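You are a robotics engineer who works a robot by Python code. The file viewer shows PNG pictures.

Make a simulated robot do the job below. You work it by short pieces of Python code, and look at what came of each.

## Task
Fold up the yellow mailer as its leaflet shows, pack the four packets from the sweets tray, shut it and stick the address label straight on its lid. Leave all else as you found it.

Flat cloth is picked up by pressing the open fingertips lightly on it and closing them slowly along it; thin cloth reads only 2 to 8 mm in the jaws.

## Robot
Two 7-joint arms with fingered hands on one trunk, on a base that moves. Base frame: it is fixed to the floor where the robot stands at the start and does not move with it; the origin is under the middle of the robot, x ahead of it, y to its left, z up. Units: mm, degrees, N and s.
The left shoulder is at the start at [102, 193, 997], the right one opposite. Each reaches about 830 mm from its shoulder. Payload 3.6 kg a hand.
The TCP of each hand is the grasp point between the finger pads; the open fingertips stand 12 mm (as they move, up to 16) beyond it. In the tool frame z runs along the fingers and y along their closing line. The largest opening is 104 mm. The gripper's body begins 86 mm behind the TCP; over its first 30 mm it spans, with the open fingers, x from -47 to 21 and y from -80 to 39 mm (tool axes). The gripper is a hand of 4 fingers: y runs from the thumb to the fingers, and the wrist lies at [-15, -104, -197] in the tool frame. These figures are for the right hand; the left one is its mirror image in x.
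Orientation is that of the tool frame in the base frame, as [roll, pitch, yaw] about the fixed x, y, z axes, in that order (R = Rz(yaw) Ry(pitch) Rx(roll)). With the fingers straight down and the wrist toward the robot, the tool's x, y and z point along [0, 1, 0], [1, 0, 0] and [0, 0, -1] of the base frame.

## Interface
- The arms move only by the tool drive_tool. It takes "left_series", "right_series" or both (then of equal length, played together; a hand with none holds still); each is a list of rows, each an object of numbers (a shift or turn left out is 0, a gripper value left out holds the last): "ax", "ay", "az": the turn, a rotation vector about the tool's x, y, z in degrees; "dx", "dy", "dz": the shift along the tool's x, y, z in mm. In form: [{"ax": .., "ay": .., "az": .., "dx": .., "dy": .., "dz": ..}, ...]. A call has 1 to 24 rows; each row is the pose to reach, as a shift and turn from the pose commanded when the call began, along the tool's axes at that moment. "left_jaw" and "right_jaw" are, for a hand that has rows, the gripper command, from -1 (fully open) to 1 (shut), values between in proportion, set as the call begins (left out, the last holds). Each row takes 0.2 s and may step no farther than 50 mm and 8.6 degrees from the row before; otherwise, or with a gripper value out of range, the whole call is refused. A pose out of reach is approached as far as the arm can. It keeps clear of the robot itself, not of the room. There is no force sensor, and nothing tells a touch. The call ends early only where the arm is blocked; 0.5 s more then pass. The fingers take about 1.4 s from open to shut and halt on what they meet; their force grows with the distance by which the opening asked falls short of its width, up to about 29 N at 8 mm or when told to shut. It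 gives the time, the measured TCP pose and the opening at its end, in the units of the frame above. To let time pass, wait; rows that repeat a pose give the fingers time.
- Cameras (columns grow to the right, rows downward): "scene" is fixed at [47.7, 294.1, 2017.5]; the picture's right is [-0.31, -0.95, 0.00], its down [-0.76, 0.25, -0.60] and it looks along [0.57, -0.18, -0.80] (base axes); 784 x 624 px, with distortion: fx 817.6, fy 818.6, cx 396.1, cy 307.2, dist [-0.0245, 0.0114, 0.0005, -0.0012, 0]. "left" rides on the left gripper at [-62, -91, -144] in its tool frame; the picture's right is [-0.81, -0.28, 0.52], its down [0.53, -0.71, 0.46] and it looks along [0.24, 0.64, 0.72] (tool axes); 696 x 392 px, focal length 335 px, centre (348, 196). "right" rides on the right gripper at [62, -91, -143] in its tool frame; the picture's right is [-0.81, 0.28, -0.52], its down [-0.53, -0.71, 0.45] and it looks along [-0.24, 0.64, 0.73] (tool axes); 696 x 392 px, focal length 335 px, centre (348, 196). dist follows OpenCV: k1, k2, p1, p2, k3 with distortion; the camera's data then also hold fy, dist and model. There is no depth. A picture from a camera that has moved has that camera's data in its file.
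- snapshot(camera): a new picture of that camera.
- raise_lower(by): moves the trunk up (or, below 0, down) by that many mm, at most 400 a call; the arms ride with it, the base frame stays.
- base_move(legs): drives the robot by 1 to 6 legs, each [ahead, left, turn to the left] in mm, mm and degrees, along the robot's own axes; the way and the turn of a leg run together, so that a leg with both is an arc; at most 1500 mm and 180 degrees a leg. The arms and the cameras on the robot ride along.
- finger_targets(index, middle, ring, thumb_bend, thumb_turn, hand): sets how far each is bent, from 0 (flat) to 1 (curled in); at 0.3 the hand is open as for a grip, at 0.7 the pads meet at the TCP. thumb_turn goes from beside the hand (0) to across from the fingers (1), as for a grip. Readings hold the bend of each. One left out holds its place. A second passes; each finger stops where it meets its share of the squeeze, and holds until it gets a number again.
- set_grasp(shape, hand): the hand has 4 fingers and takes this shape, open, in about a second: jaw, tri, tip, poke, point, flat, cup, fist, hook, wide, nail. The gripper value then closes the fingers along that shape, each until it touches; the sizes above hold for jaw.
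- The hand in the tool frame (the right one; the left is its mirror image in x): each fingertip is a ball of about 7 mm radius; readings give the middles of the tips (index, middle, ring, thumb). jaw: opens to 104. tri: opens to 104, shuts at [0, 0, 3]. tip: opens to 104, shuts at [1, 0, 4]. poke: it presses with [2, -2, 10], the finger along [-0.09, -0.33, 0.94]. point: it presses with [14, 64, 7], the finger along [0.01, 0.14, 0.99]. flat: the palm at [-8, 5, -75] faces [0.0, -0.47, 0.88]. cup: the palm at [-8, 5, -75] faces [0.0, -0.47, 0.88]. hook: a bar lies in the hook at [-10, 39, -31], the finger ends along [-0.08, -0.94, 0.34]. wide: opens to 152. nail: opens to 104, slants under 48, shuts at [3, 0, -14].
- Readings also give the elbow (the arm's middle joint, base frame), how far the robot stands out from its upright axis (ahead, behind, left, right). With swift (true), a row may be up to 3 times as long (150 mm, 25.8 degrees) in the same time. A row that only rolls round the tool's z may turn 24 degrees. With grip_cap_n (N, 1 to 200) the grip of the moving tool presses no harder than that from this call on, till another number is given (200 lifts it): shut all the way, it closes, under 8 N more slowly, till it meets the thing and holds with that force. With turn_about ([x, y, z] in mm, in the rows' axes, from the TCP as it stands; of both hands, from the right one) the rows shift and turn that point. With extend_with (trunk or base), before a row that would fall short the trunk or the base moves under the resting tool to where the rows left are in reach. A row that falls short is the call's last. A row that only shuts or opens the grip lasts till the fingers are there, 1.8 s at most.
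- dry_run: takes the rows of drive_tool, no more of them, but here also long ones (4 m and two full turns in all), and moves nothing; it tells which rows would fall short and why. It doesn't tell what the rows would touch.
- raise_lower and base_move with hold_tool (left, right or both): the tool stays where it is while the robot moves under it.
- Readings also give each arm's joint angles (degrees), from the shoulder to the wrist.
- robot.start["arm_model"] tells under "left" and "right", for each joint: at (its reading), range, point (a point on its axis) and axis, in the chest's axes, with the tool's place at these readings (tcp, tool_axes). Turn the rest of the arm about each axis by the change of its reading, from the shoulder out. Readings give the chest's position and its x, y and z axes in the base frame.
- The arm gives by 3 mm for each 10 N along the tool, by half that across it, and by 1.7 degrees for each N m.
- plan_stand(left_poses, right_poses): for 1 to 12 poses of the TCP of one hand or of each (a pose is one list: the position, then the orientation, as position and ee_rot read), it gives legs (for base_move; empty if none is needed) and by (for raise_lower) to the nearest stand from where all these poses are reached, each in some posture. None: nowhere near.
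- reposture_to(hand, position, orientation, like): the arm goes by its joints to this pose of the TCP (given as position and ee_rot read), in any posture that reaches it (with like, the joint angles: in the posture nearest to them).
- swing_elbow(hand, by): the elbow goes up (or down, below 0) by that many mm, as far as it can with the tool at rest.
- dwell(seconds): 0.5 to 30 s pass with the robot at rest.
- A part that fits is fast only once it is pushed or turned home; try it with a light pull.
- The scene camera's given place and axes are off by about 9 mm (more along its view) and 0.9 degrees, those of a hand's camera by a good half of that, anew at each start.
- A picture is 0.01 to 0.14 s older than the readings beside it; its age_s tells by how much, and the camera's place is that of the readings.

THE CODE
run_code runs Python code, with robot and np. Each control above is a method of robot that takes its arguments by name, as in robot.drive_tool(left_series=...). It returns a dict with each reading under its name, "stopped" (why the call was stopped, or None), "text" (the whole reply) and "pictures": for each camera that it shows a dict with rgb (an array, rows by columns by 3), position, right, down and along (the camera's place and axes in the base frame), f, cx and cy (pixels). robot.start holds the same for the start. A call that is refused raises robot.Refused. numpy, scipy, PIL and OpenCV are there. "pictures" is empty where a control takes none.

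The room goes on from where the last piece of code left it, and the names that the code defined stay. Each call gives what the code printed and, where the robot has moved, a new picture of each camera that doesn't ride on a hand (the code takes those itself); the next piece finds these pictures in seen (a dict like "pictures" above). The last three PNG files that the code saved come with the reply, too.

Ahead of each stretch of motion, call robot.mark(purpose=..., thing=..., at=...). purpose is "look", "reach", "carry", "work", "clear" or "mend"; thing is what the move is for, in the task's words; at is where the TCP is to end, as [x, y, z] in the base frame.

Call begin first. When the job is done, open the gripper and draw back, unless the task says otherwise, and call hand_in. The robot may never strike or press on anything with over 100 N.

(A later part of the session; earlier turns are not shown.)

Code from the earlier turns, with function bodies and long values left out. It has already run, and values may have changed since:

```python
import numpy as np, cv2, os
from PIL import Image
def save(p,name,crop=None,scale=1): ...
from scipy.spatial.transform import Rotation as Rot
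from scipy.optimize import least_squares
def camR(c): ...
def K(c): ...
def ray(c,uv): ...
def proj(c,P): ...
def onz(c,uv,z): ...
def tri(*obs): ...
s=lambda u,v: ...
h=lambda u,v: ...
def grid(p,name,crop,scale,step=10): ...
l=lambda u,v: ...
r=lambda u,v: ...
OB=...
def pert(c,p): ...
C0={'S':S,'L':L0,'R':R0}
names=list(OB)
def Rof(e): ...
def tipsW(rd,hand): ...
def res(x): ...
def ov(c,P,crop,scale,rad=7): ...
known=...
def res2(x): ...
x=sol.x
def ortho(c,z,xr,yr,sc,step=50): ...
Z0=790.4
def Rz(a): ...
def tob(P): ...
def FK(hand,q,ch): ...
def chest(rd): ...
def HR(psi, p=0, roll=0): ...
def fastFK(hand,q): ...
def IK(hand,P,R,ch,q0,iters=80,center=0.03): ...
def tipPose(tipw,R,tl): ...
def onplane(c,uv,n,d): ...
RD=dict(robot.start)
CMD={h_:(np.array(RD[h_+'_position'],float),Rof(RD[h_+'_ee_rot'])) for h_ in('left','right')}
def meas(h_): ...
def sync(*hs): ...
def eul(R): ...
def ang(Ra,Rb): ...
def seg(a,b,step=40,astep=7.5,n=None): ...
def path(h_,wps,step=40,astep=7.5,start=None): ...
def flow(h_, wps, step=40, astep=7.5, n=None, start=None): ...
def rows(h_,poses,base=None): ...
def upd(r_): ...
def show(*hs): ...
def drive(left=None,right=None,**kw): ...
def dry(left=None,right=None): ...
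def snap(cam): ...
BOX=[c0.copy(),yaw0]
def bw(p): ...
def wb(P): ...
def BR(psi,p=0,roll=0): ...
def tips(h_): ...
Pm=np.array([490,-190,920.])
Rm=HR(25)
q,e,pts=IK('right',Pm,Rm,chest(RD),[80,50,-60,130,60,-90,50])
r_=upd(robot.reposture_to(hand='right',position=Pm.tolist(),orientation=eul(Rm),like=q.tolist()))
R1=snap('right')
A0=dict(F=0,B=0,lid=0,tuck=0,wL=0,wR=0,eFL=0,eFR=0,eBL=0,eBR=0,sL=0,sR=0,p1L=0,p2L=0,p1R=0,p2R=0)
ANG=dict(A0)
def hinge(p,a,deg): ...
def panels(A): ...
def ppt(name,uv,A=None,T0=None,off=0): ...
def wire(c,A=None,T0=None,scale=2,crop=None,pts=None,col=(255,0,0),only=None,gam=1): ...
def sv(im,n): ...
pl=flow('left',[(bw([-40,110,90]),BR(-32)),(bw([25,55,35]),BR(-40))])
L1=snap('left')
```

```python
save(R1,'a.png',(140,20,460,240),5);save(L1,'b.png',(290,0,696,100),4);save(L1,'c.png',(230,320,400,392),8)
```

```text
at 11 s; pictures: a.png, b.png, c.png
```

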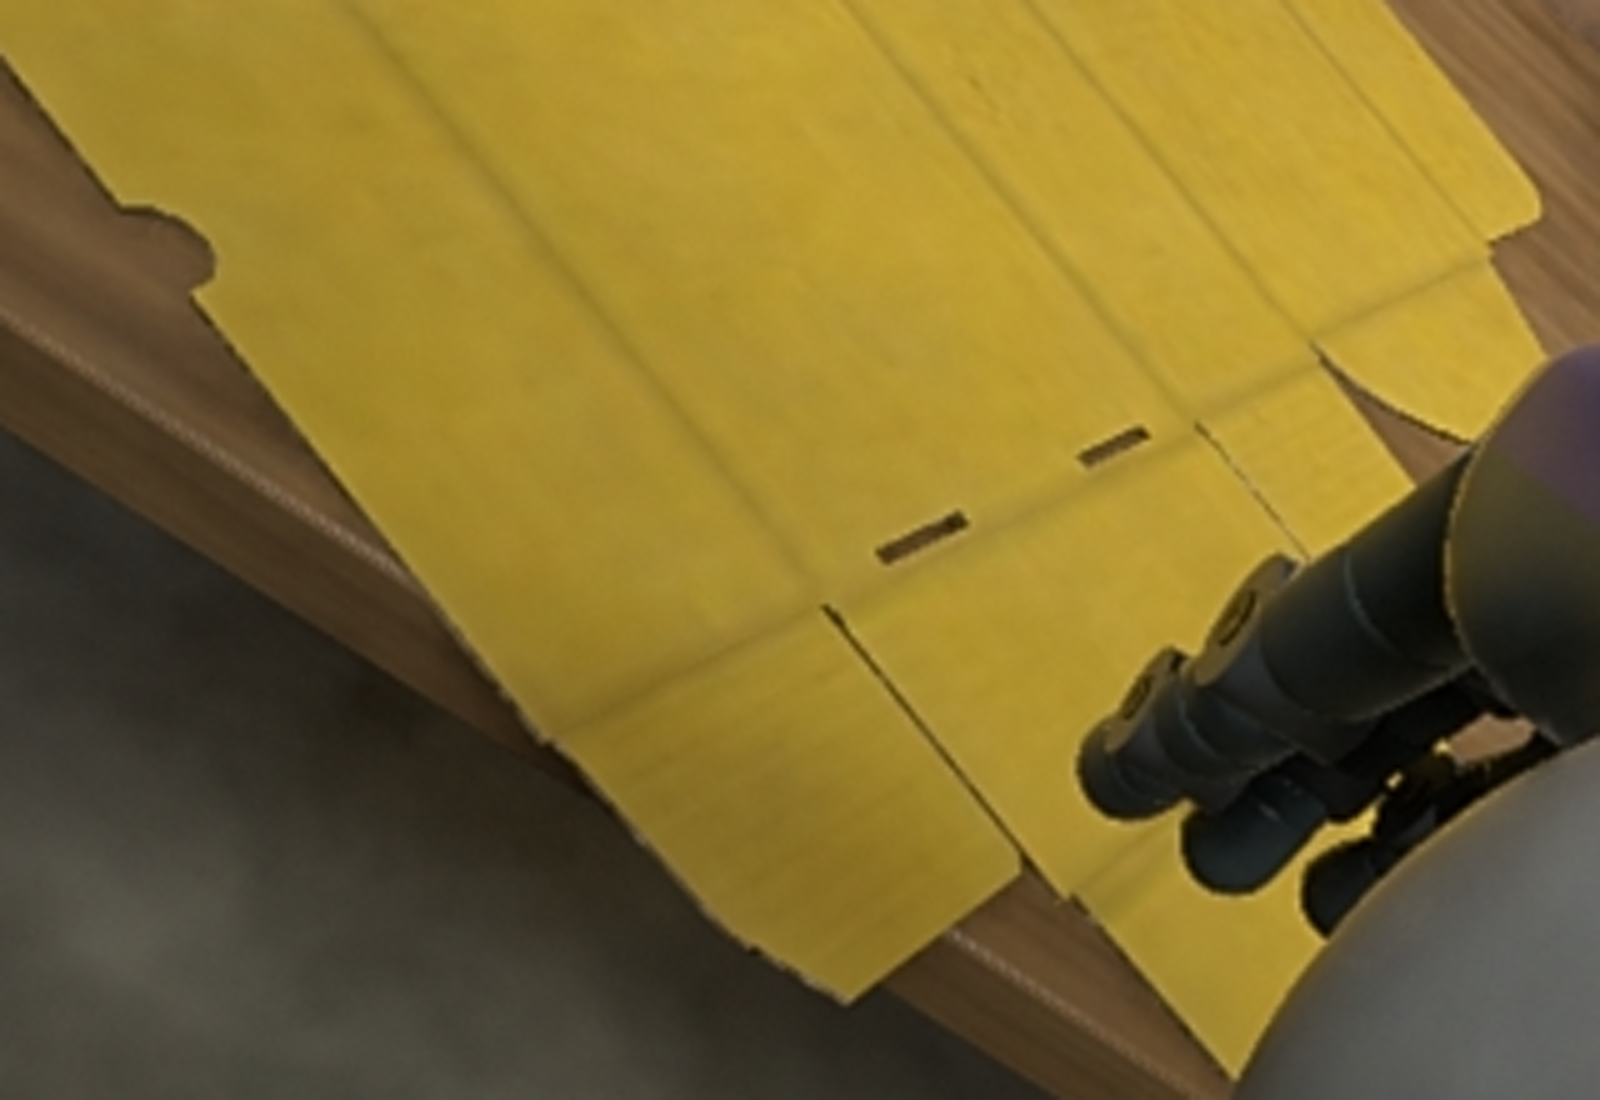

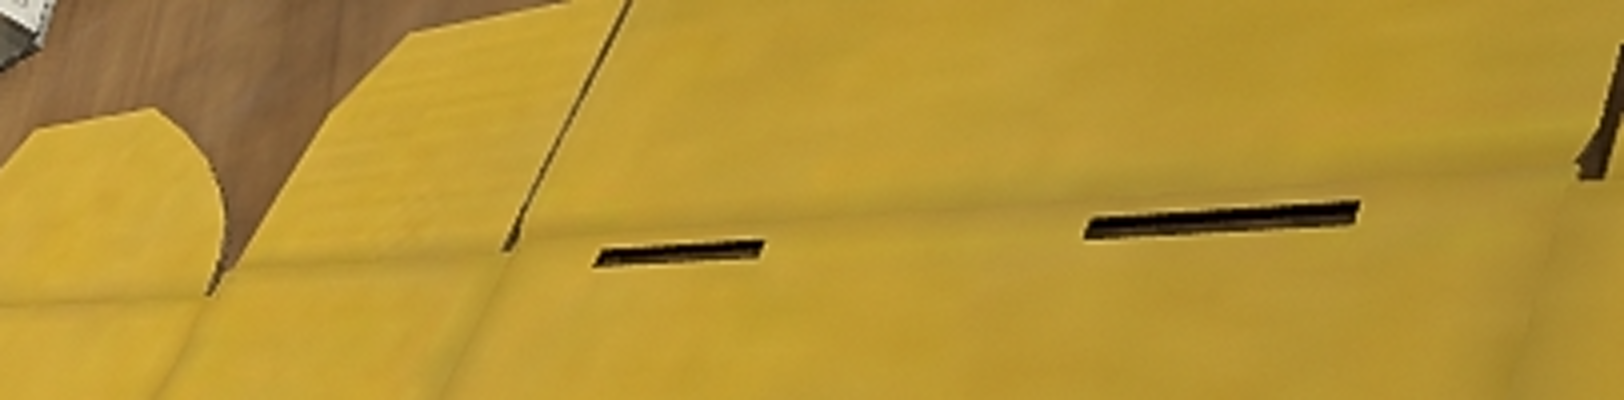

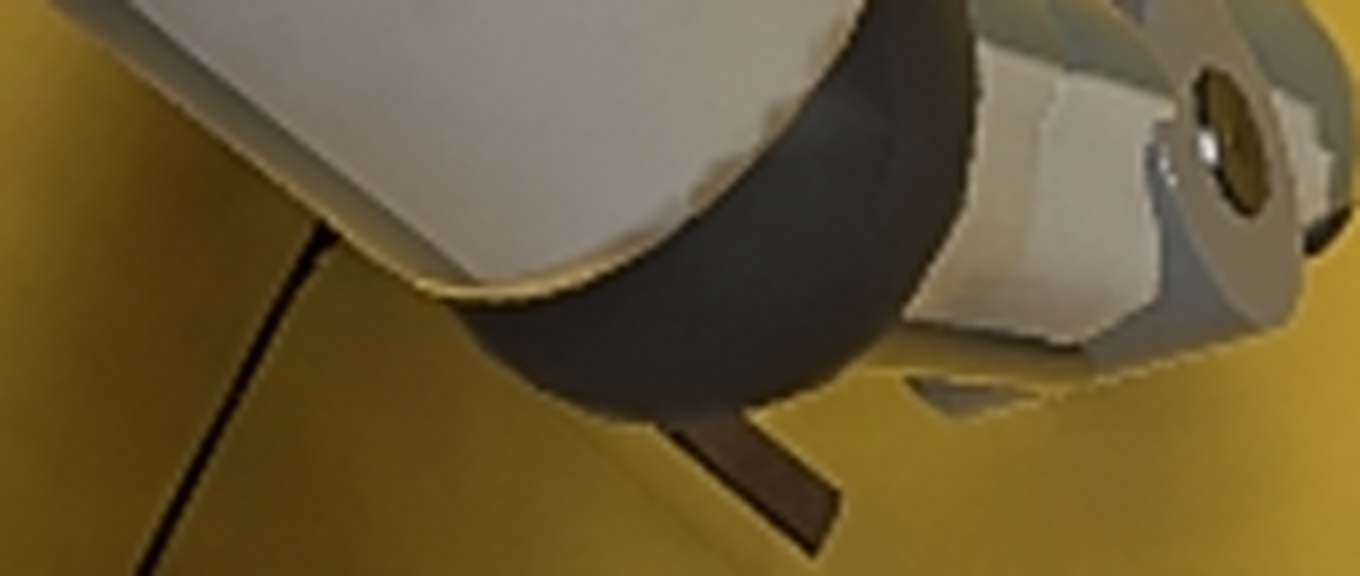

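```python
def cr(x0,y0,sc): return lambda u,v:(x0+(u+.5)/sc-.5,y0+(v+.5)/sc-.5)
a_=cr(140,20,5);b_=cr(290,0,4);c_=cr(230,320,8)
for n,uv in dict(slotRF=a_(922,538),slotRB=a_(1114,446),cRF=a_(824,605),cRB=a_(1196,424),lidR=a_(1312,344),notchL=a_(120,204),notchR=a_(192,293),earRF=a_(850,1000),frontR=a_(545,738),sideRF=a_(1062,900),lidRtop=a_(1497,253)).items(): OB[n][1]['R1']=uv
for n,uv in dict(slotRB=b_(680,253),slotRF=b_(1223,219),cRB=b_(507,250),cRF=b_(1590,179),lidR=b_(209,295),wingR1=b_(36,129),wingR2=b_(154,108),earRB=b_(411,33),cLB=c_(332,228),leafBk=h(424,122)).items(): OB[n][1]['L1']=uv
C0.update(R1=dict(R1['raw'],rgb=R1['rgb']),L1=dict(L1['raw'],rgb=L1['rgb']))
KS=['S','L','R','R1','L1'];grp={'S':0,'L':1,'R':2,'R1':2,'L1':1}
known2=known+[('L1',tipsW(L1['rd'],'left')[0],h(704,435),2.),('L1',tipsW(L1['rd'],'left')[1],h(658,463),2.)]
def cams(x):
    return {k:pert(C0[k],x[6*grp[k]:6*grp[k]+6]+(x[19+6*(i-1):25+6*(i-1)] if i else 0)) for i,k in enumerate(KS)}
def fproj(c,P):
    q=(np.atleast_2d(P)-c['position'])@camR(c).T;n=q[:,:2]/q[:,2:]
    if 'dist' in c:
        d=c['dist'];r2=(n**2).sum(1);k=1+d[0]*r2+d[1]*r2**2
        n=np.c_[n[:,0]*k+2*d[2]*n[:,0]*n[:,1]+d[3]*(r2+2*n[:,0]**2),n[:,1]*k+d[2]*(r2+2*n[:,1]**2)+2*d[3]*n[:,0]*n[:,1]]
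    return n*[c['f'],c.get('fy',c['f'])]+[c['cx'],c['cy']]
proj=fproj
def res3(x):
    C=cams(x);z0=x[18];P=x[43:].reshape(-1,3)
    o=list(x[:6]/[5,5,12,.6,.6,.6])+list(x[6:12]/[3,3,4,.35,.35,.35])+list(x[12:18]/[3,3,4,.35,.35,.35])+list(x[19:43]/np.tile([.6,.6,.6,.1,.1,.1],4))
    for n,p in zip(names,P):
        f,ob=OB[n]
        for k,uv in ob.items(): o+=list((proj(C[k],p)[0]-uv)/.45)
        if f==1:o.append((p[2]-z0+(1.6 if 'leaf' in n else 0))/.5)
        if f==0:o.append((p[2]-z0)/2)
    for k,Pk,uv,sg in known2:o+=list((proj(C[k],Pk)[0]-uv)/sg)
    return np.array(o)
sol=least_squares(res3,np.r_[x[:19],np.zeros(24),x[19:]],loss='soft_l1',f_scale=2);X=sol.x
print(sol.cost,np.round(X[:18].reshape(3,6),2).tolist(),X[18]);print(np.round(X[19:43].reshape(4,6),2).tolist());print(np.sqrt(np.diag(np.linalg.inv(sol.jac.T@sol.jac)))[[18,43,44]])
PT=dict(zip(names,X[43:].reshape(-1,3)));PE={'scene':X[:6].copy(),'left':X[6:12].copy(),'right':X[12:18].copy()};CC=cams(X);Z0=X[18]
c0=np.mean([PT[k] for k in('slotLF','slotLB','slotRF','slotRB')],0);d=(PT['slotLF']+PT['slotLB']-PT['slotRF']-PT['slotRB']);yaw0=np.degrees(np.arctan2(-d[0],d[1]));print(c0,yaw0)
BOX[:]=[np.r_[c0[:2],Z0],yaw0]
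for n in names:print(n,wb(PT[n]),end='; ')
E=np.array([onz(CC['R'],r(*uv),Z0-2) for uv in[(0,868),(350,903),(670,938),(1160,992),(1490,1028)]]+[onz(CC['L'],l(*uv),Z0-2) for uv in[(945,876),(1100,668),(1300,410),(1460,205)]]+[onz(CC['R1'],a_(*uv),Z0-2) for uv in[(0,316),(390,568),(950,933),(1190,1090)]]);pf=np.polyfit(E[:,1],E[:,0],1);print(pf.tolist(),E[:,0]-np.polyval(pf,E[:,1]))
```

```text
38.37833638300991 [[0.9, 0.05, 13.41, 0.48, 0.11, -0.3], [-4.36, -3.04, 6.13, 0.0, 0.24, -0.17], [-2.91, 1.26, 3.88, 0.48, -0.54, 0.1]] 785.1958093294907
[[-0.19, -0.15, -0.22, -0.03, 0.07, -0.01], [0.1, 0.63, -0.04, 0.14, -0.12, -0.01], [-0.21, -0.56, 0.12, -0.09, 0.07, 0.02], [0.05, 0.05, 0.34, 0.03, -0.05, -0.0]]
[2.  2.  0.7]
[721.   47.6 785.5] 0.9870632139047345
slotLF [-42.5 119.    0.2]; slotLB [ 42.5 119.2   0.2]; slotRB [  42.5 -119.     0.3]; slotRF [ -42.5 -119.3    0.3]; cLB [ 82.4 124.3   0.1]; cLF [-81.8 123.6  -0.2]; cRB [  82.5 -123.2   -0.1]; cRF [ -81.3 -123.4   -0.6]; lidL [164.7 115.4  -0.1]; lidR [ 165.9 -115.8   -0.9]; flapLF [-74.4 295.5   0.1]; flapLB [ 74.7 296.1  -0.1]; flapRF [ -73.7 -295.9   -0.1]; sideLF [-81.7 209.   -0.8]; sideLB [ 80.4 208.5   0.2]; sideRF [ -80.2 -209.3   -1.2]; sideRB [  82.  -208.3    0.3]; notchL [-162.7   11.2   -0.3]; notchR [-162.9  -11.4    0.1]; earLF [-145.1  197.6    0.4]; earLB [145.3 198.3  -0.3]; earRF [-143.5 -198.9   -1.4]; earRB [ 144.8 -198.     0.3]; wingL1 [286.3 188.2  -0.1]; wingL2 [233.1 187.9  -0.5]; wingR1 [ 286.1 -187.5    0.5]; wingR2 [ 232.  -187.7    0. ]; lidRtop [ 318.5 -113.7    1.7]; frontL [-162.4  122.4   -0.7]; frontR [-161.6 -122.6   -1.9]; leafBL [ 322.3 -235.1   -1.7]; leafBk [ 494.9 -157.7   -1.4]; lab1 [302.7 318.6  73.6]; lab2 [305.3 242.8  72.8]; lab3 [192.9 239.1  71.2]; lab4 [187.5 315.7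  73. ]; [-0.45953629120868006, 544.4737453317648] [ 0.8  1.9  2.2  2.8  3.4  0.7  0.9 -0.2 -1.4 -2.9 -2.5 -2.7 -3. ]
at 11 s; pictures: none, as the robot has not moved
```

```python
P,R=CMD['left']
drive(left=path('left',[(np.r_[P[:2],806],R,10),(np.r_[P[:2],795],R,3)]));show('left');print(RD['left_fingertips'],RD['left_bend'],tips('left'))
```

```text
left pos [741.3 103.1 795.1] dev [ 1.5 -0.7  0.1] rotdev [-0.1 -0.2 -0. ] w 51.5 q [ 85.  18. -40.  59.  53. -63. -19.] elbow [396. 272. 975.]
[[-5.5, 32.6, 4.3], [11.4, 31.9, 4.0], [27.6, 34.3, -0.1], [-1.0, -34.3, 3.1]] [0.5, 0.5, 0.5, 0.5, 1.0] [[763.3  78.4 790.9]
 [773.3  92.  791.2]
 [785.3 103.1 795.3]
 [714.  123.8 791.9]]
at 12 s; pictures: scene
```

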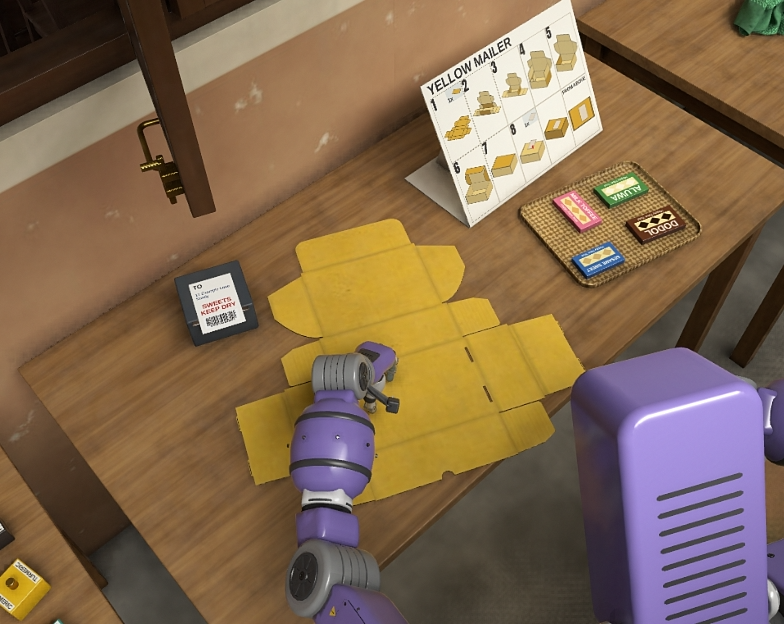

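```python
P,R=CMD['left']
drive(left=path('left',[(np.r_[P[:2],792],R,2)]));show('left');print(RD['left_fingertips'],RD['left_bend'],tips('left'))
```

```text
left pos [741.8 103.  794.6] dev [ 2.  -0.8  2.6] rotdev [-0.2 -0.4 -0.2] w 51.5 q [ 85.  18. -40.  58.  53. -62. -19.] elbow [392. 269. 975.]
[[-5.5, 32.6, 4.3], [11.4, 31.9, 4.0], [27.6, 34.3, -0.1], [-1.0, -34.3, 3.1]] [0.5, 0.5, 0.5, 0.5, 1.0] [[763.7  78.2 790.5]
 [773.8  91.8 790.8]
 [785.8 102.9 795. ]
 [714.5 123.8 791.3]]
at 13 s; pictures: scene
```

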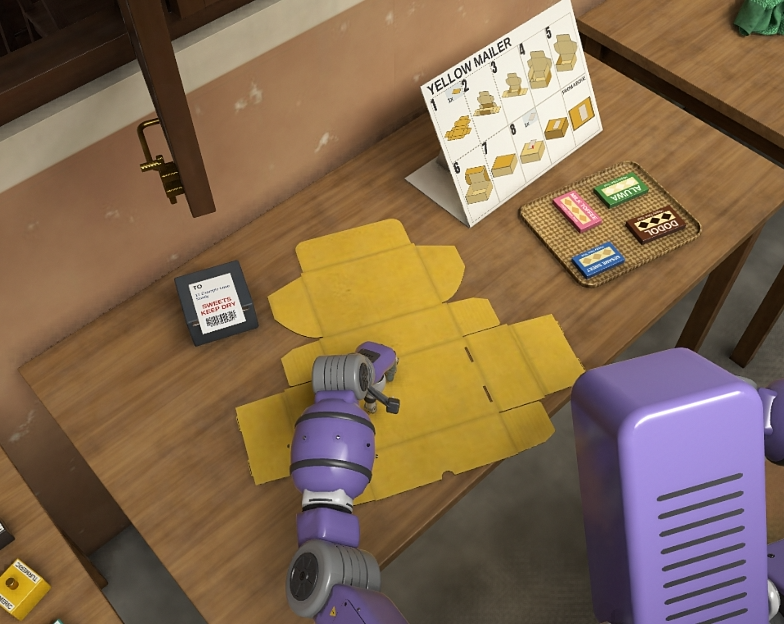

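```python
Z0=784.2;BOX[0][2]=Z0
nn=np.array([.9086,.4175,0]);EC=494.7
robot.mark(purpose='work',thing='yellow mailer, slide it to the table edge',at=(CMD['left'][0]-48*nn).round().tolist())
upd(robot.set_grasp(shape='flat',hand='right'));print(RD['right_fingertips'],RD['right_bend'])
P,R=CMD['left']
drive(left=path('left',[(P-48*nn,R,7)]));show()
Sx=snap('scene');Rx=snap('right');Lx=snap('left')
BOX[0]=BOX[0]-48*nn
sv(wire(Sx,crop=(200,190,640,560),scale=3),'a.png');sv(wire(Rx,pts=tips('right')),'b.png');sv(wire(Lx),'c.png')
```

```text
[[10.6, 92.0, -18.8], [-10.0, 102.2, -16.3], [-32.1, 92.6, -17.1], [46.9, 52.6, -44.3]] [0.03, 0.03, 0.05, 0.34, 0.11]
left pos [699.4  83.7 794.6] dev [ 3.2 -0.1  2.6] rotdev [ 0.  -0.3 -0.1] w 51.5 q [ 79.  22. -41.  75.  49. -66.  -9.] elbow [372. 288. 950.]
right pos [ 490.4 -190.   918.7] dev [ 0.4  0.  -1.3] rotdev [-0.   0.1  0.1] w 0.0 q [ 85.  73. -54. 137.  62. -69.  38.] elbow [ 239. -482. 1078.]
at 16 s; pictures: scene, a.png, b.png, c.png
```

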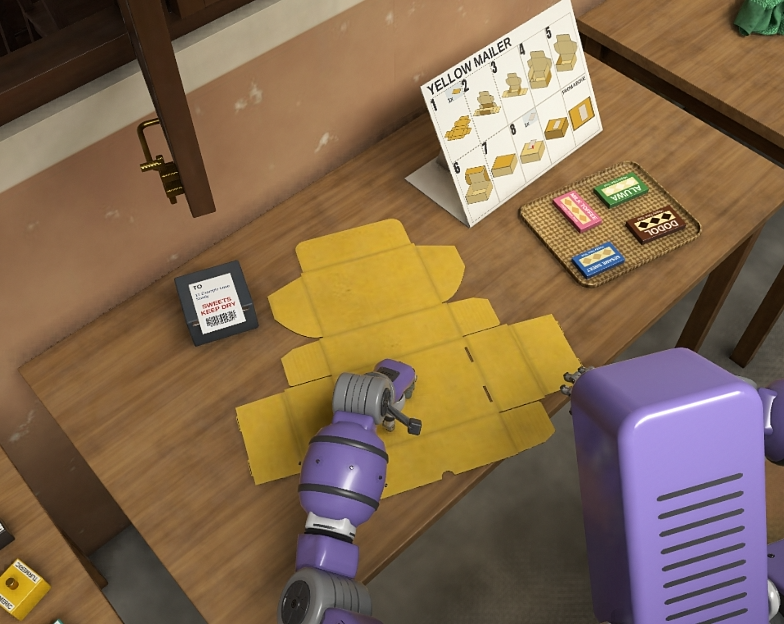

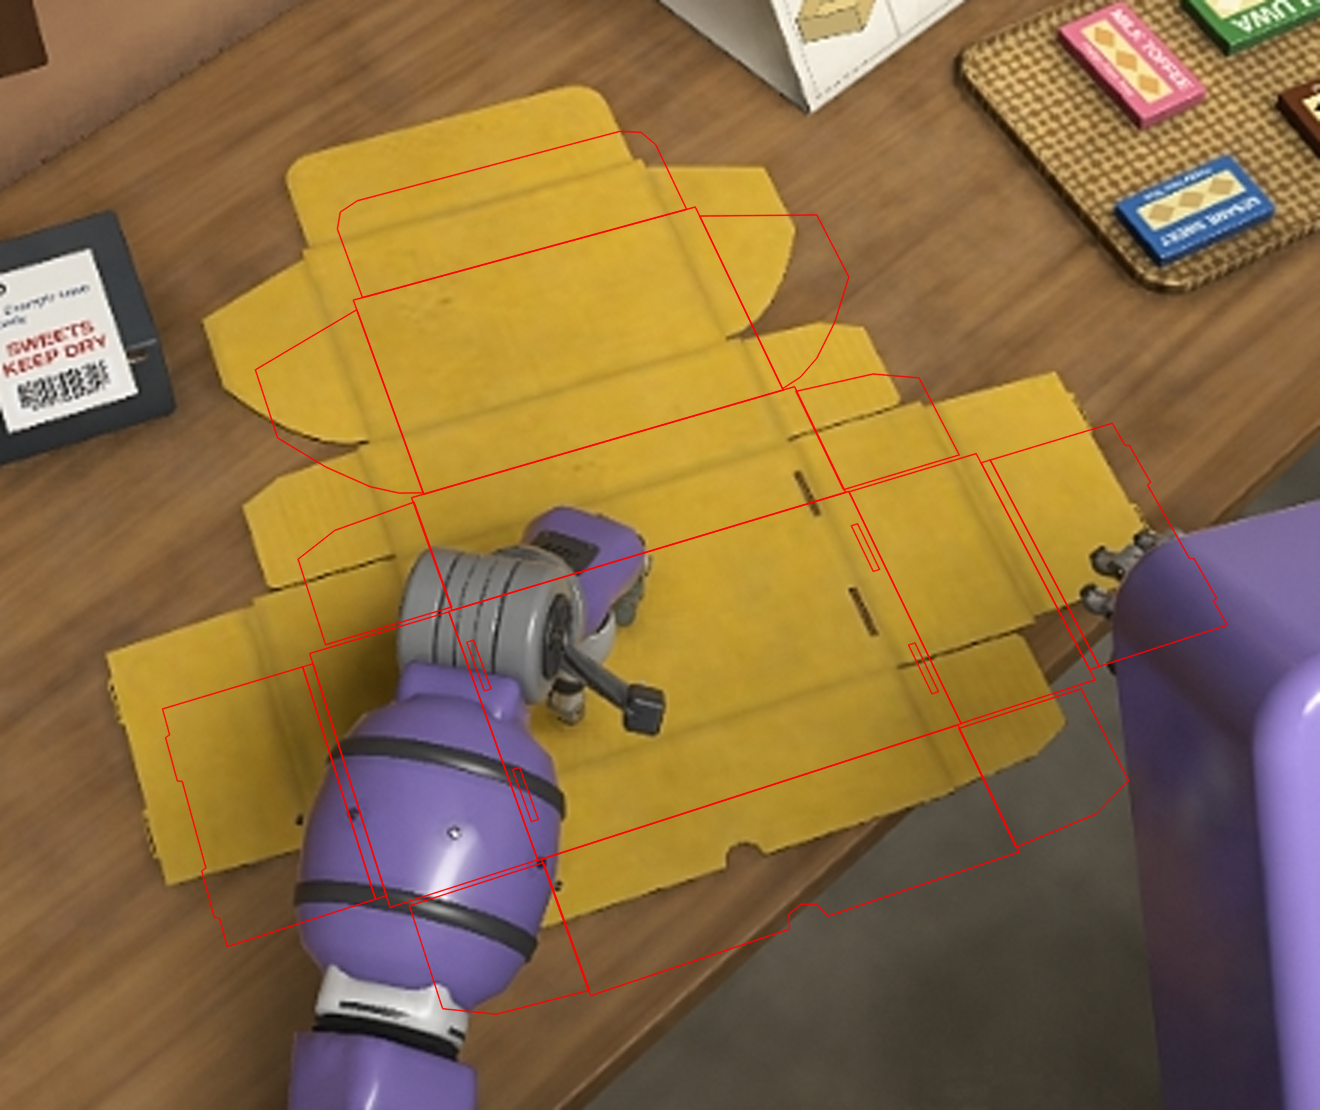

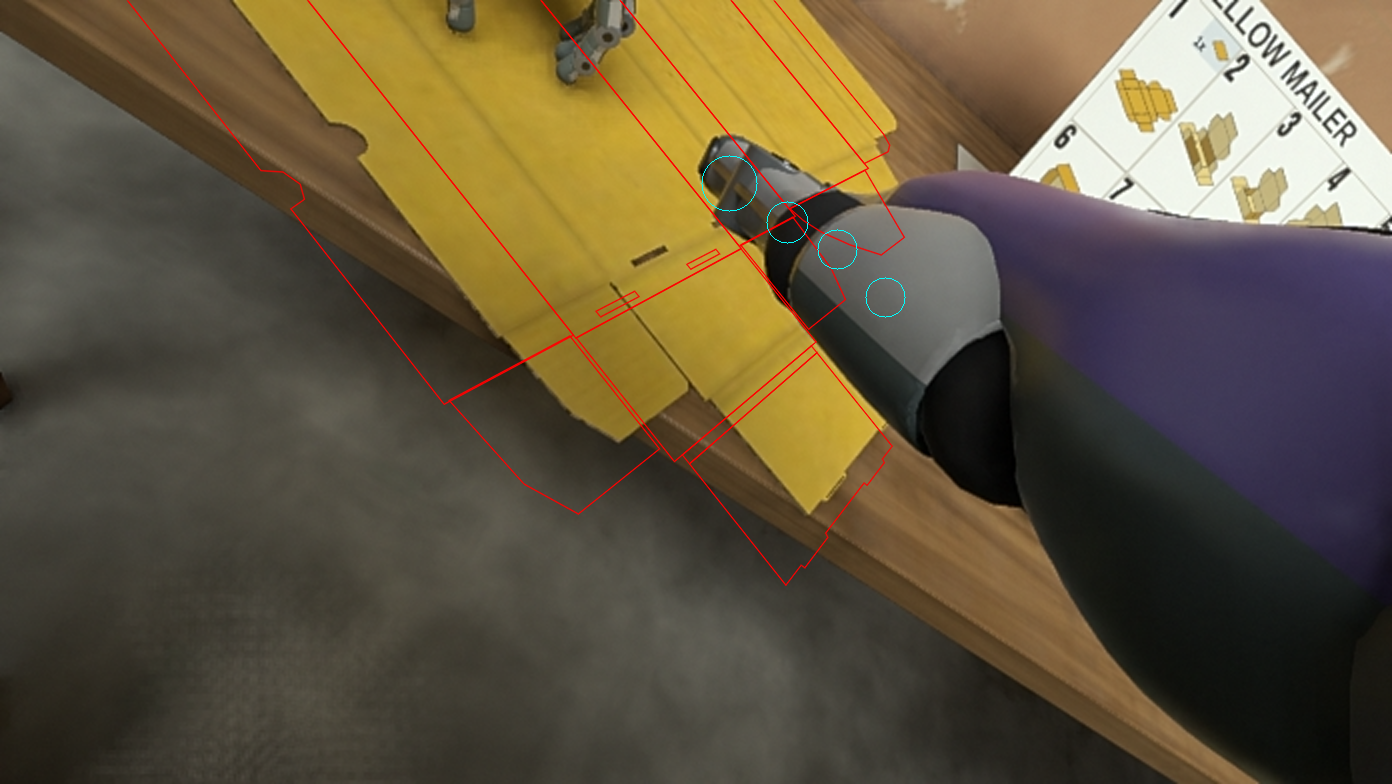

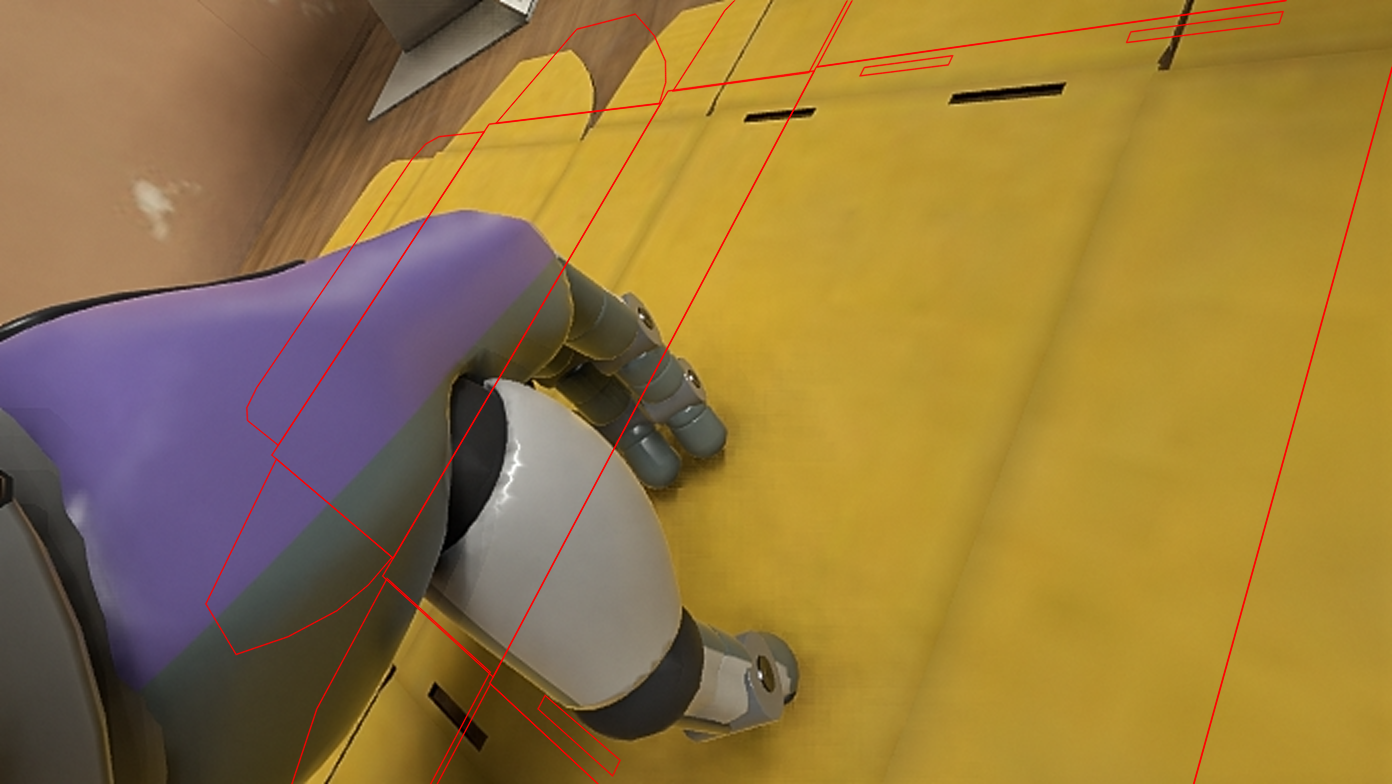

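```python
BOX[0]=np.r_[c0[:2],Z0]
FM=np.array([-10,102.2,-16.3]);nb=nn@Rz(BOX[1]);print(nb,EC-BOX[0]@nn)
Rf=BR(23.7)
def midR(p,R=None): return tipPose(bw(p),Rf if R is None else R,FM)
p0=np.array([-154.5,-128,0.]);print(p0@nb)
robot.mark(purpose='reach',thing='front wall of the mailer',at=midR(p0+[0,0,-22])[0].round().tolist())
pr=flow('right',[midR(p0-42*nb+[0,-10,60]),midR(p0-44*nb+[0,0,0]),midR(p0-34*nb+[0,0,-24]),midR(p0-10*nb+[0,0,-24])],step=18)
P,R=CMD['left'];Pn=bw([24,55,0]);Pn[2]=792
pl=path('left',[(P+[0,0,7],R,7),(Pn+[0,0,7],R,12),(Pn,R,3.5)])
print(len(pr),len(pl));t=dry(left=pl,right=pr)
if 'every row is in reach' in t:
    drive(left=pl,right=pr);show()
    Sx=snap('scene');Rx=snap('right');print(wb(tips('right')))
    sv(wire(Sx,crop=(460,370,620,520),scale=7,pts=tips('right')),'a.png');sv(wire(Rx,pts=tips('right')),'b.png')
```

```text
[0.9 0.4 0. ] -180.2446727609909
-192.89764959313987
13 8
right hand would fall short: row 4, 5, 6, 7 (row 4: joint 4 at its end (1 is at the shoulder); short by 20.0 mm and 0.0 degrees; another posture of the arm reaches the last pose; with extend_with the robot looks for a place from which the rows are in reach)
left fingertips at the last pose, as now bent (base frame): [[767.0, 77.0, 789.0], [777.0, 90.0, 789.0], [788.0, 102.0, 793.0], [719.0, 123.0, 790.0]]
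right fingertips at the last pose, as now bent (base frame): [[544.0, -70.0, 767.0], [563.0, -87.0, 764.0], [564.0, -109.0, 767.0], [498.0, -61.0, 791.0]]
at 16 s; pictures: scene
```

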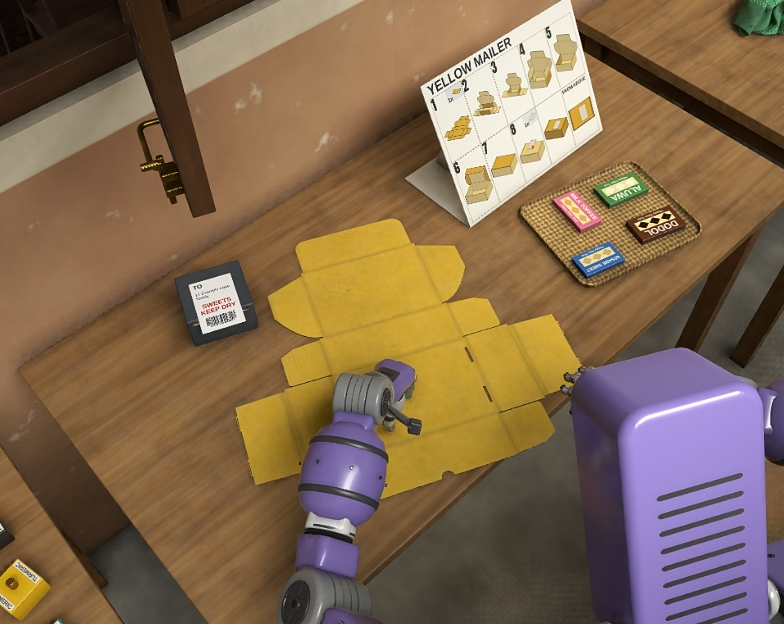

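```python
pr=flow('right',[midR(p0-2*nb+[0,-25,75]),midR(p0-28*nb+[0,-6,24]),midR(p0-36*nb+[0,0,-4]),midR(p0-29*nb+[0,0,-24]),midR(p0-10*nb+[0,0,-24])],step=17)
print(len(pr),len(pl));t=dry(left=pl,right=pr)
if 'every row is in reach' in t:
    drive(left=pl,right=pr);show()
    Sx=snap('scene');Rx=snap('right');print(wb(tips('right')))
    sv(wire(Sx,crop=(460,370,620,520),scale=7,pts=tips('right')),'a.png');sv(wire(Rx,pts=tips('right')),'b.png')
```

```text
13 8
every row is in reach
left fingertips at the last pose, as now bent (base frame): [[767.0, 77.0, 789.0], [777.0, 90.0, 789.0], [788.0, 102.0, 793.0], [719.0, 123.0, 790.0]]
right fingertips at the last pose, as now bent (base frame): [[544.0, -70.0, 767.0], [563.0, -87.0, 764.0], [564.0, -109.0, 767.0], [498.0, -61.0, 791.0]]
left pos [745.1 102.8 794.7] dev [ 1.1 -0.2  2.7] rotdev [-0.3 -0.2 -0.1] w 52.2 q [ 86.  17. -40.  56.  53. -62. -21.] elbow [393. 263. 976.]
right pos [ 464.  -120.2  745.3] dev [1.4 0.6 1.4] rotdev [-0.2  0.1 -0.1] w 96.0 q [ 65.  56. -70. 130.  22. -62.  53.] elbow [ 255. -436.  976.]
[[-176.4 -113.8  -15.6]
 [-158.4 -130.4  -19.6]
 [-159.1 -153.7  -16.5]
 [-224.5 -104.4    6.9]]
at 19 s; pictures: scene, a.png, b.png
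```

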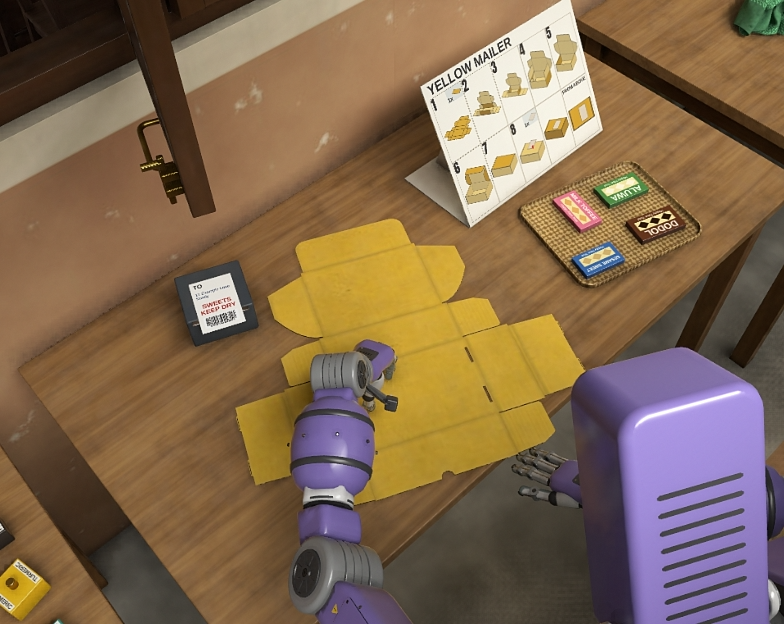

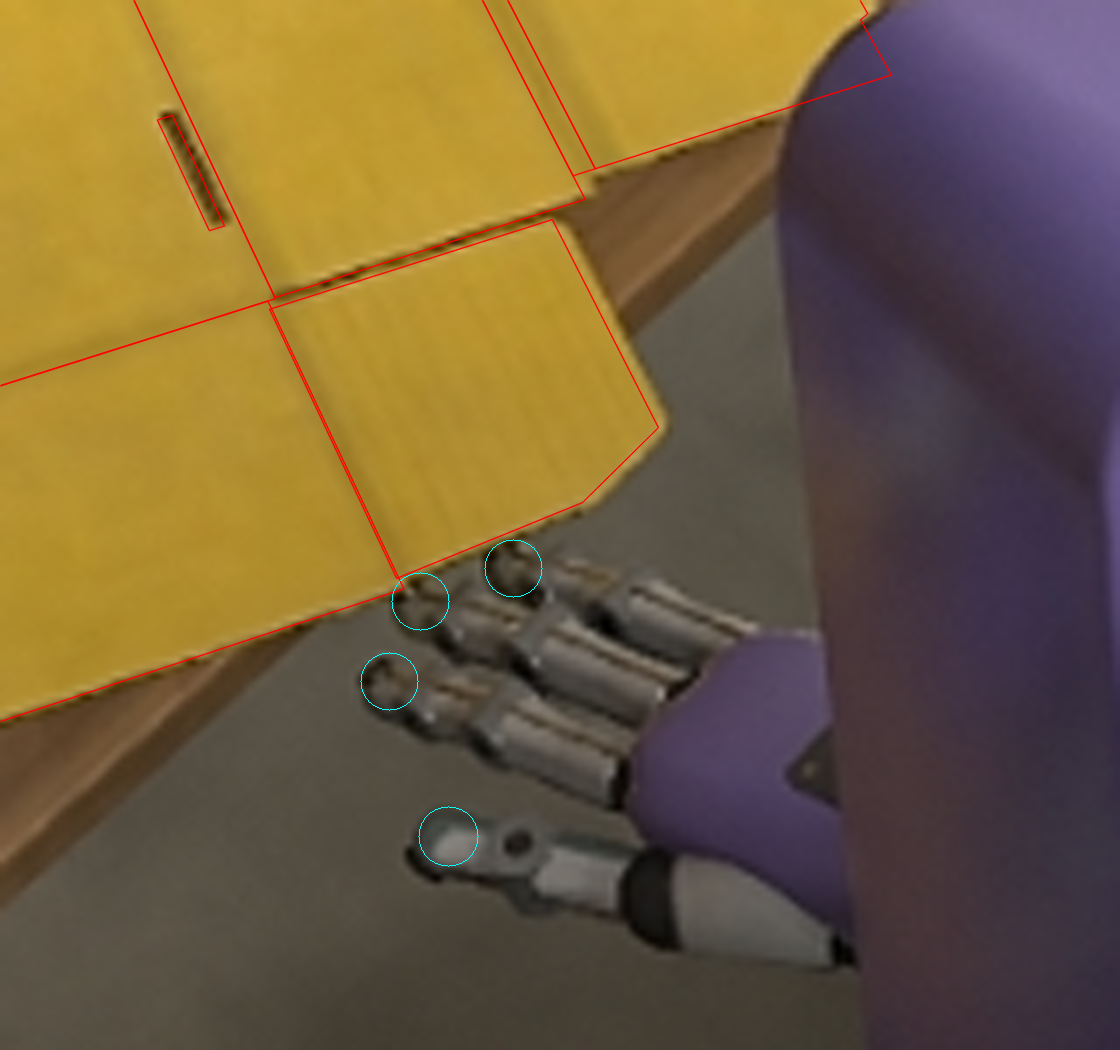

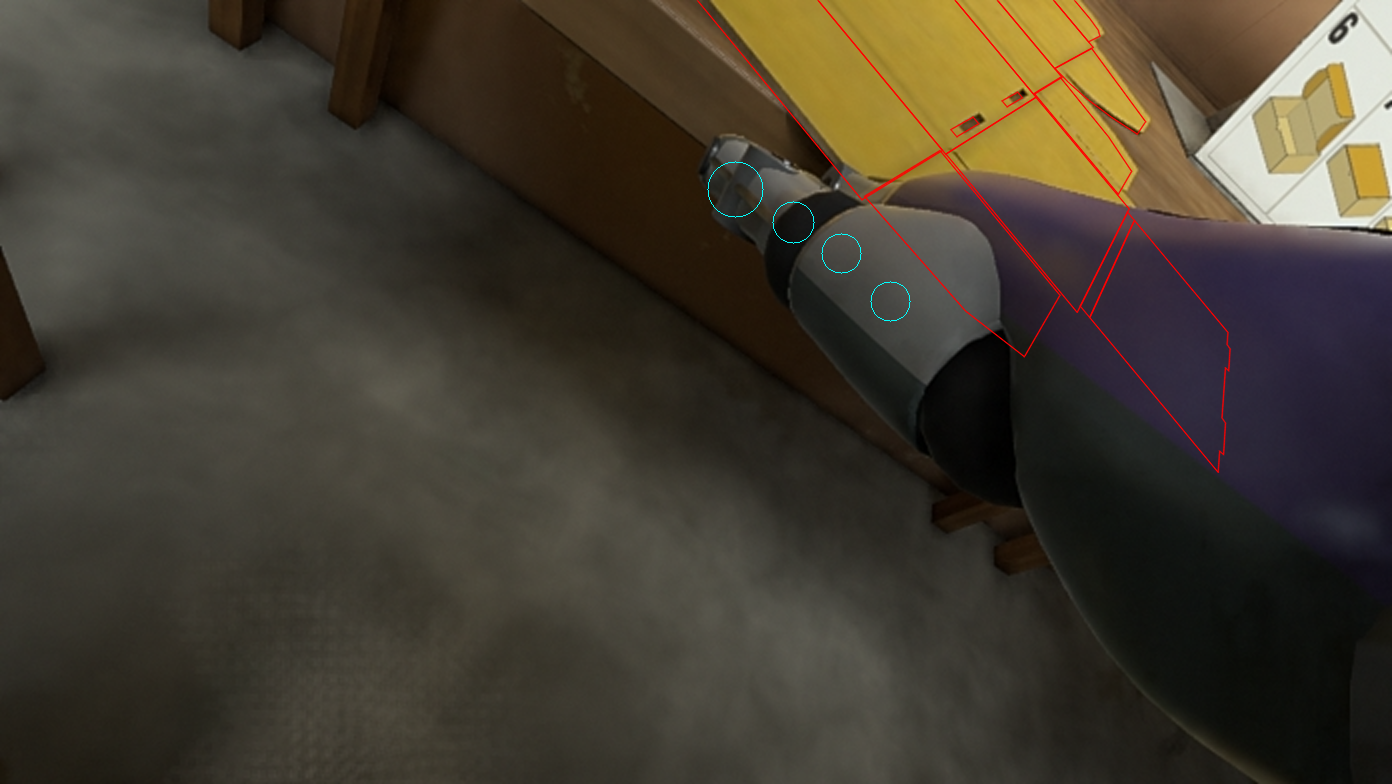

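```python
print(RD['right_fingertips'],RD['right_bend'])
SC=1.009
_p=panels
def panels(A):
    o={}
    for n,(T,pl) in _p(A).items():
        T=T.copy();T[:3,3]*=SC;o[n]=(T,[(a*SC,b*SC) for a,b in pl])
    return o
FM=np.array(RD['right_fingertips'][1])
def arcF(th,rho,v):
    t=np.radians(th);return np.array([-82-rho*np.cos(t)-8*np.sin(t),v,-.8+rho*np.sin(t)-8*np.cos(t)])
robot.mark(purpose='work',thing='front wall of the mailer',at=midR(arcF(115,62,-85))[0].round().tolist())
W=[midR([-156,-128.5,-14]),midR([-156,-128,-5]),midR([-155.5,-127,7]),midR(arcF(20,68,-118)),midR(arcF(32,64,-102)),midR(arcF(45,62,-90))]
pr=flow('right',W,step=7);print(len(pr))
drive(right=pr);show()
Sx=snap('scene');Rx=snap('right');Lx=snap('left');print(wb(tips('right')))
ANG['F']=45
sv(wire(Sx,crop=(280,330,620,540),scale=4,pts=tips('right')),'a.png');sv(wire(Rx),'b.png');sv(wire(Lx),'c.png')
```

```text
[[11.9, 96.2, -23.7], [-10.5, 106.0, -19.7], [-31.6, 96.1, -22.7], [39.8, 55.8, -46.1]] [0.0, 0.0, 0.0, 0.7, 0.0]
12
left pos [747.2 102.9 799.1] dev [ 3.2 -0.1  7.1] rotdev [ 0.2 -0.3 -0.2] w 51.0 q [ 86.  16. -40.  56.  53. -62. -21.] elbow [399. 265. 979.]
right pos [488.4 -80.  801.1] dev [-1.9 -0.6 -0.8] rotdev [-0.2  0.6 -0.2] w 96.0 q [ 74.  48. -67. 131.  30. -75.  51.] elbow [ 301. -406.  971.]
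[[-151.   -74.2   39.6]
 [-133.2  -90.9   35.5]
 [-133.  -115.7   38.9]
 [-199.   -64.7   62.5]]
at 22 s; pictures: scene, a.png, b.png, c.png
```

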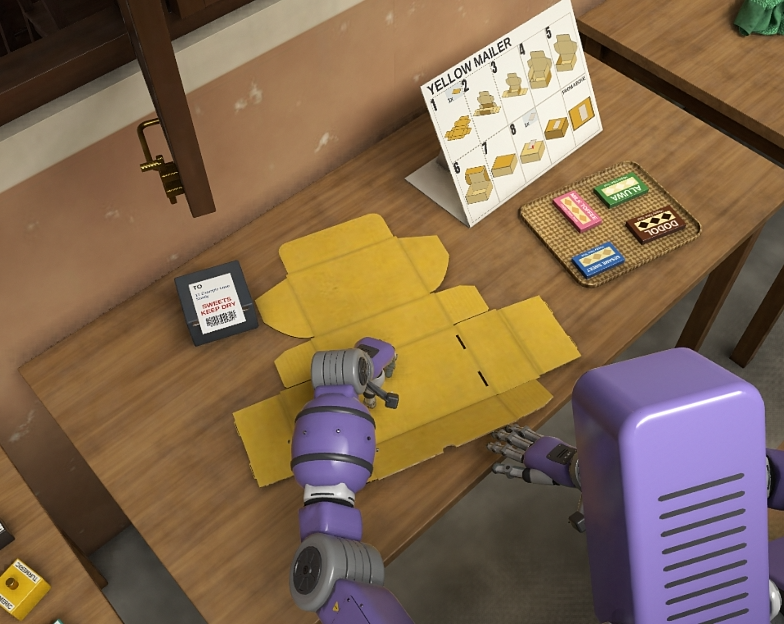

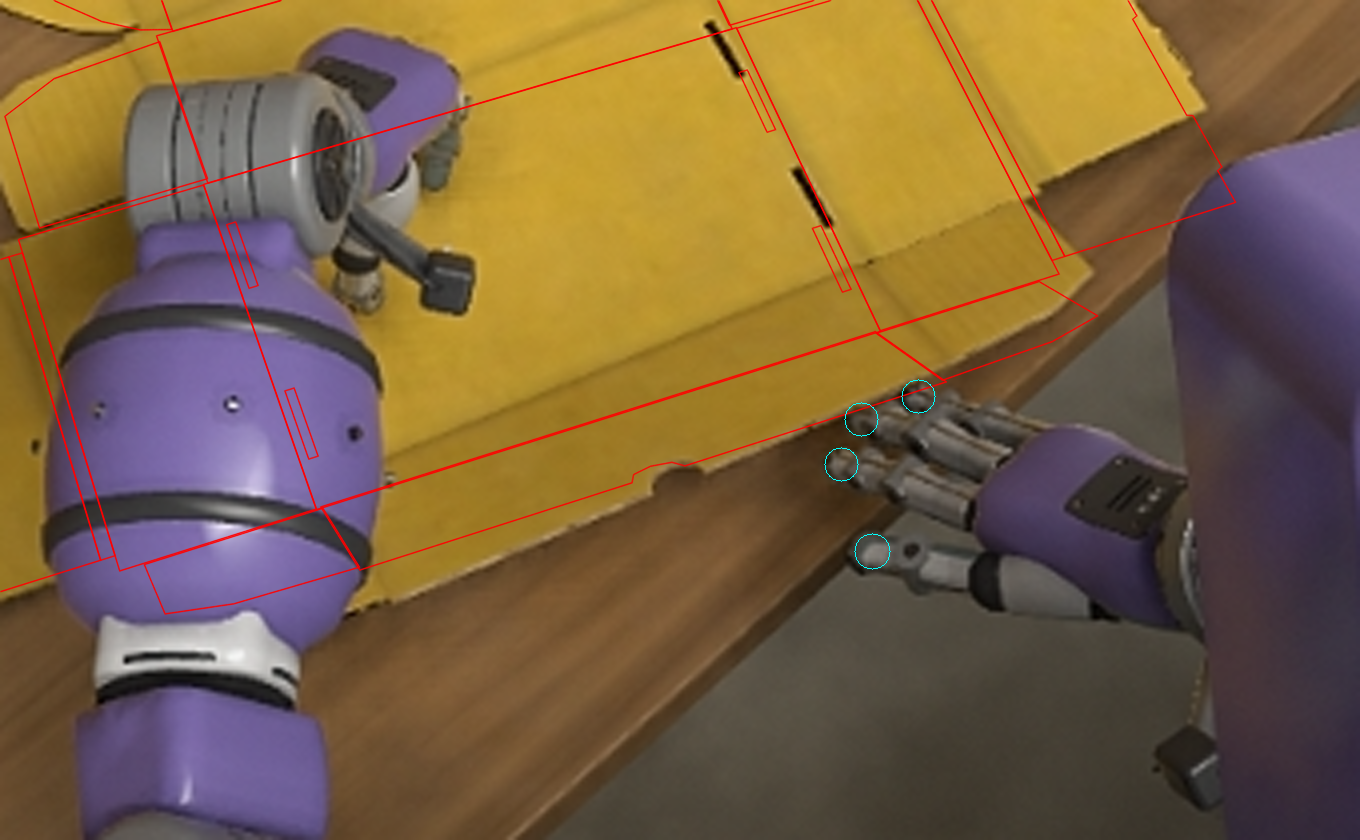

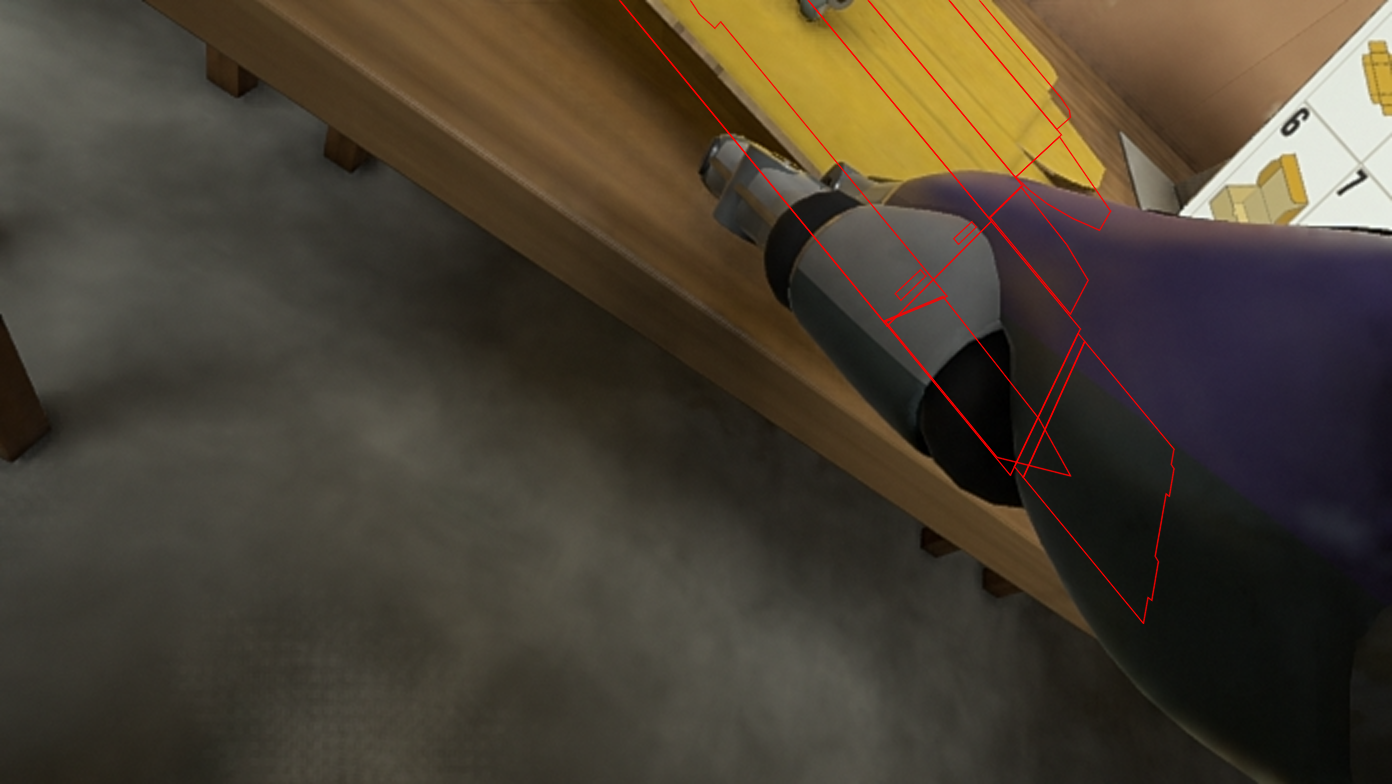

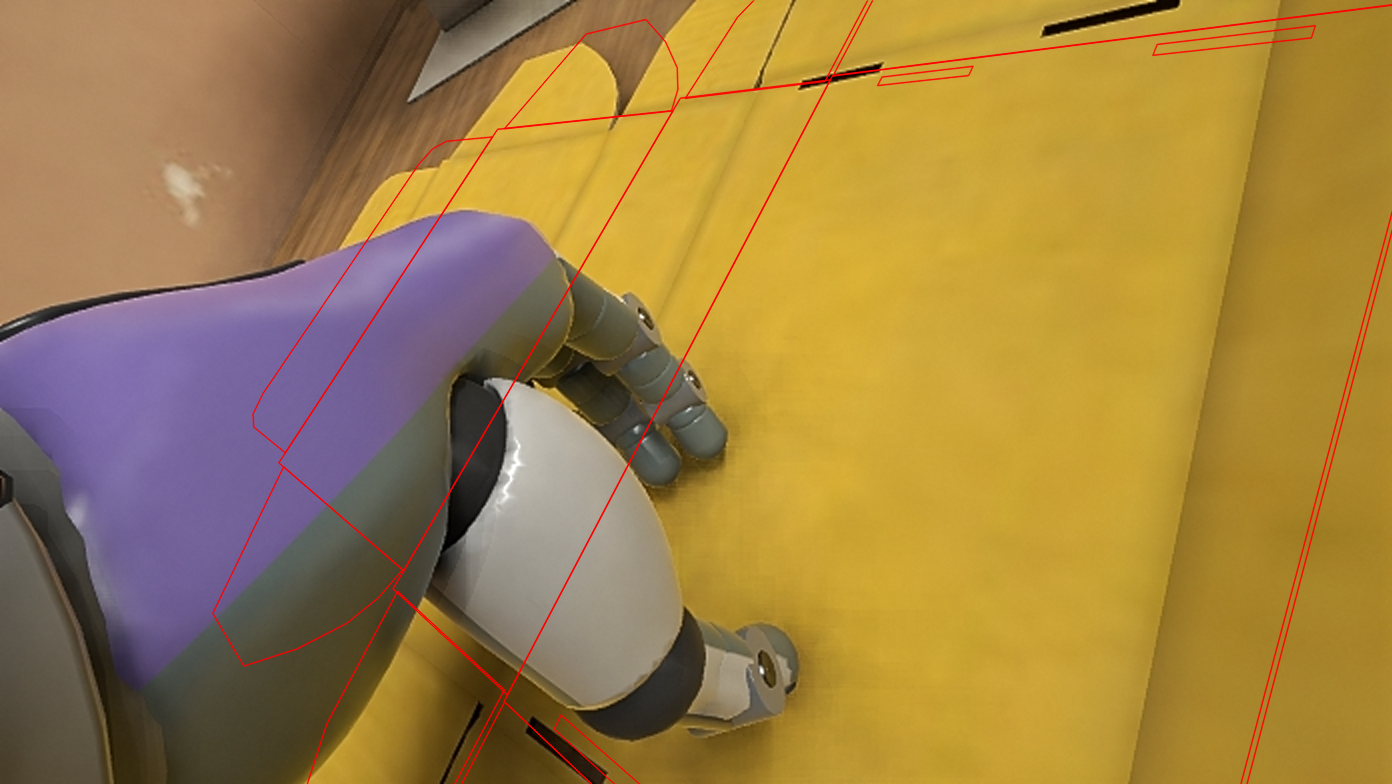

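```python
save(Sx,'a.png',(220,200,620,520),4);save(Lx,'b.png',None,2)
```

```text
at 22 s; pictures: a.png, b.png
```

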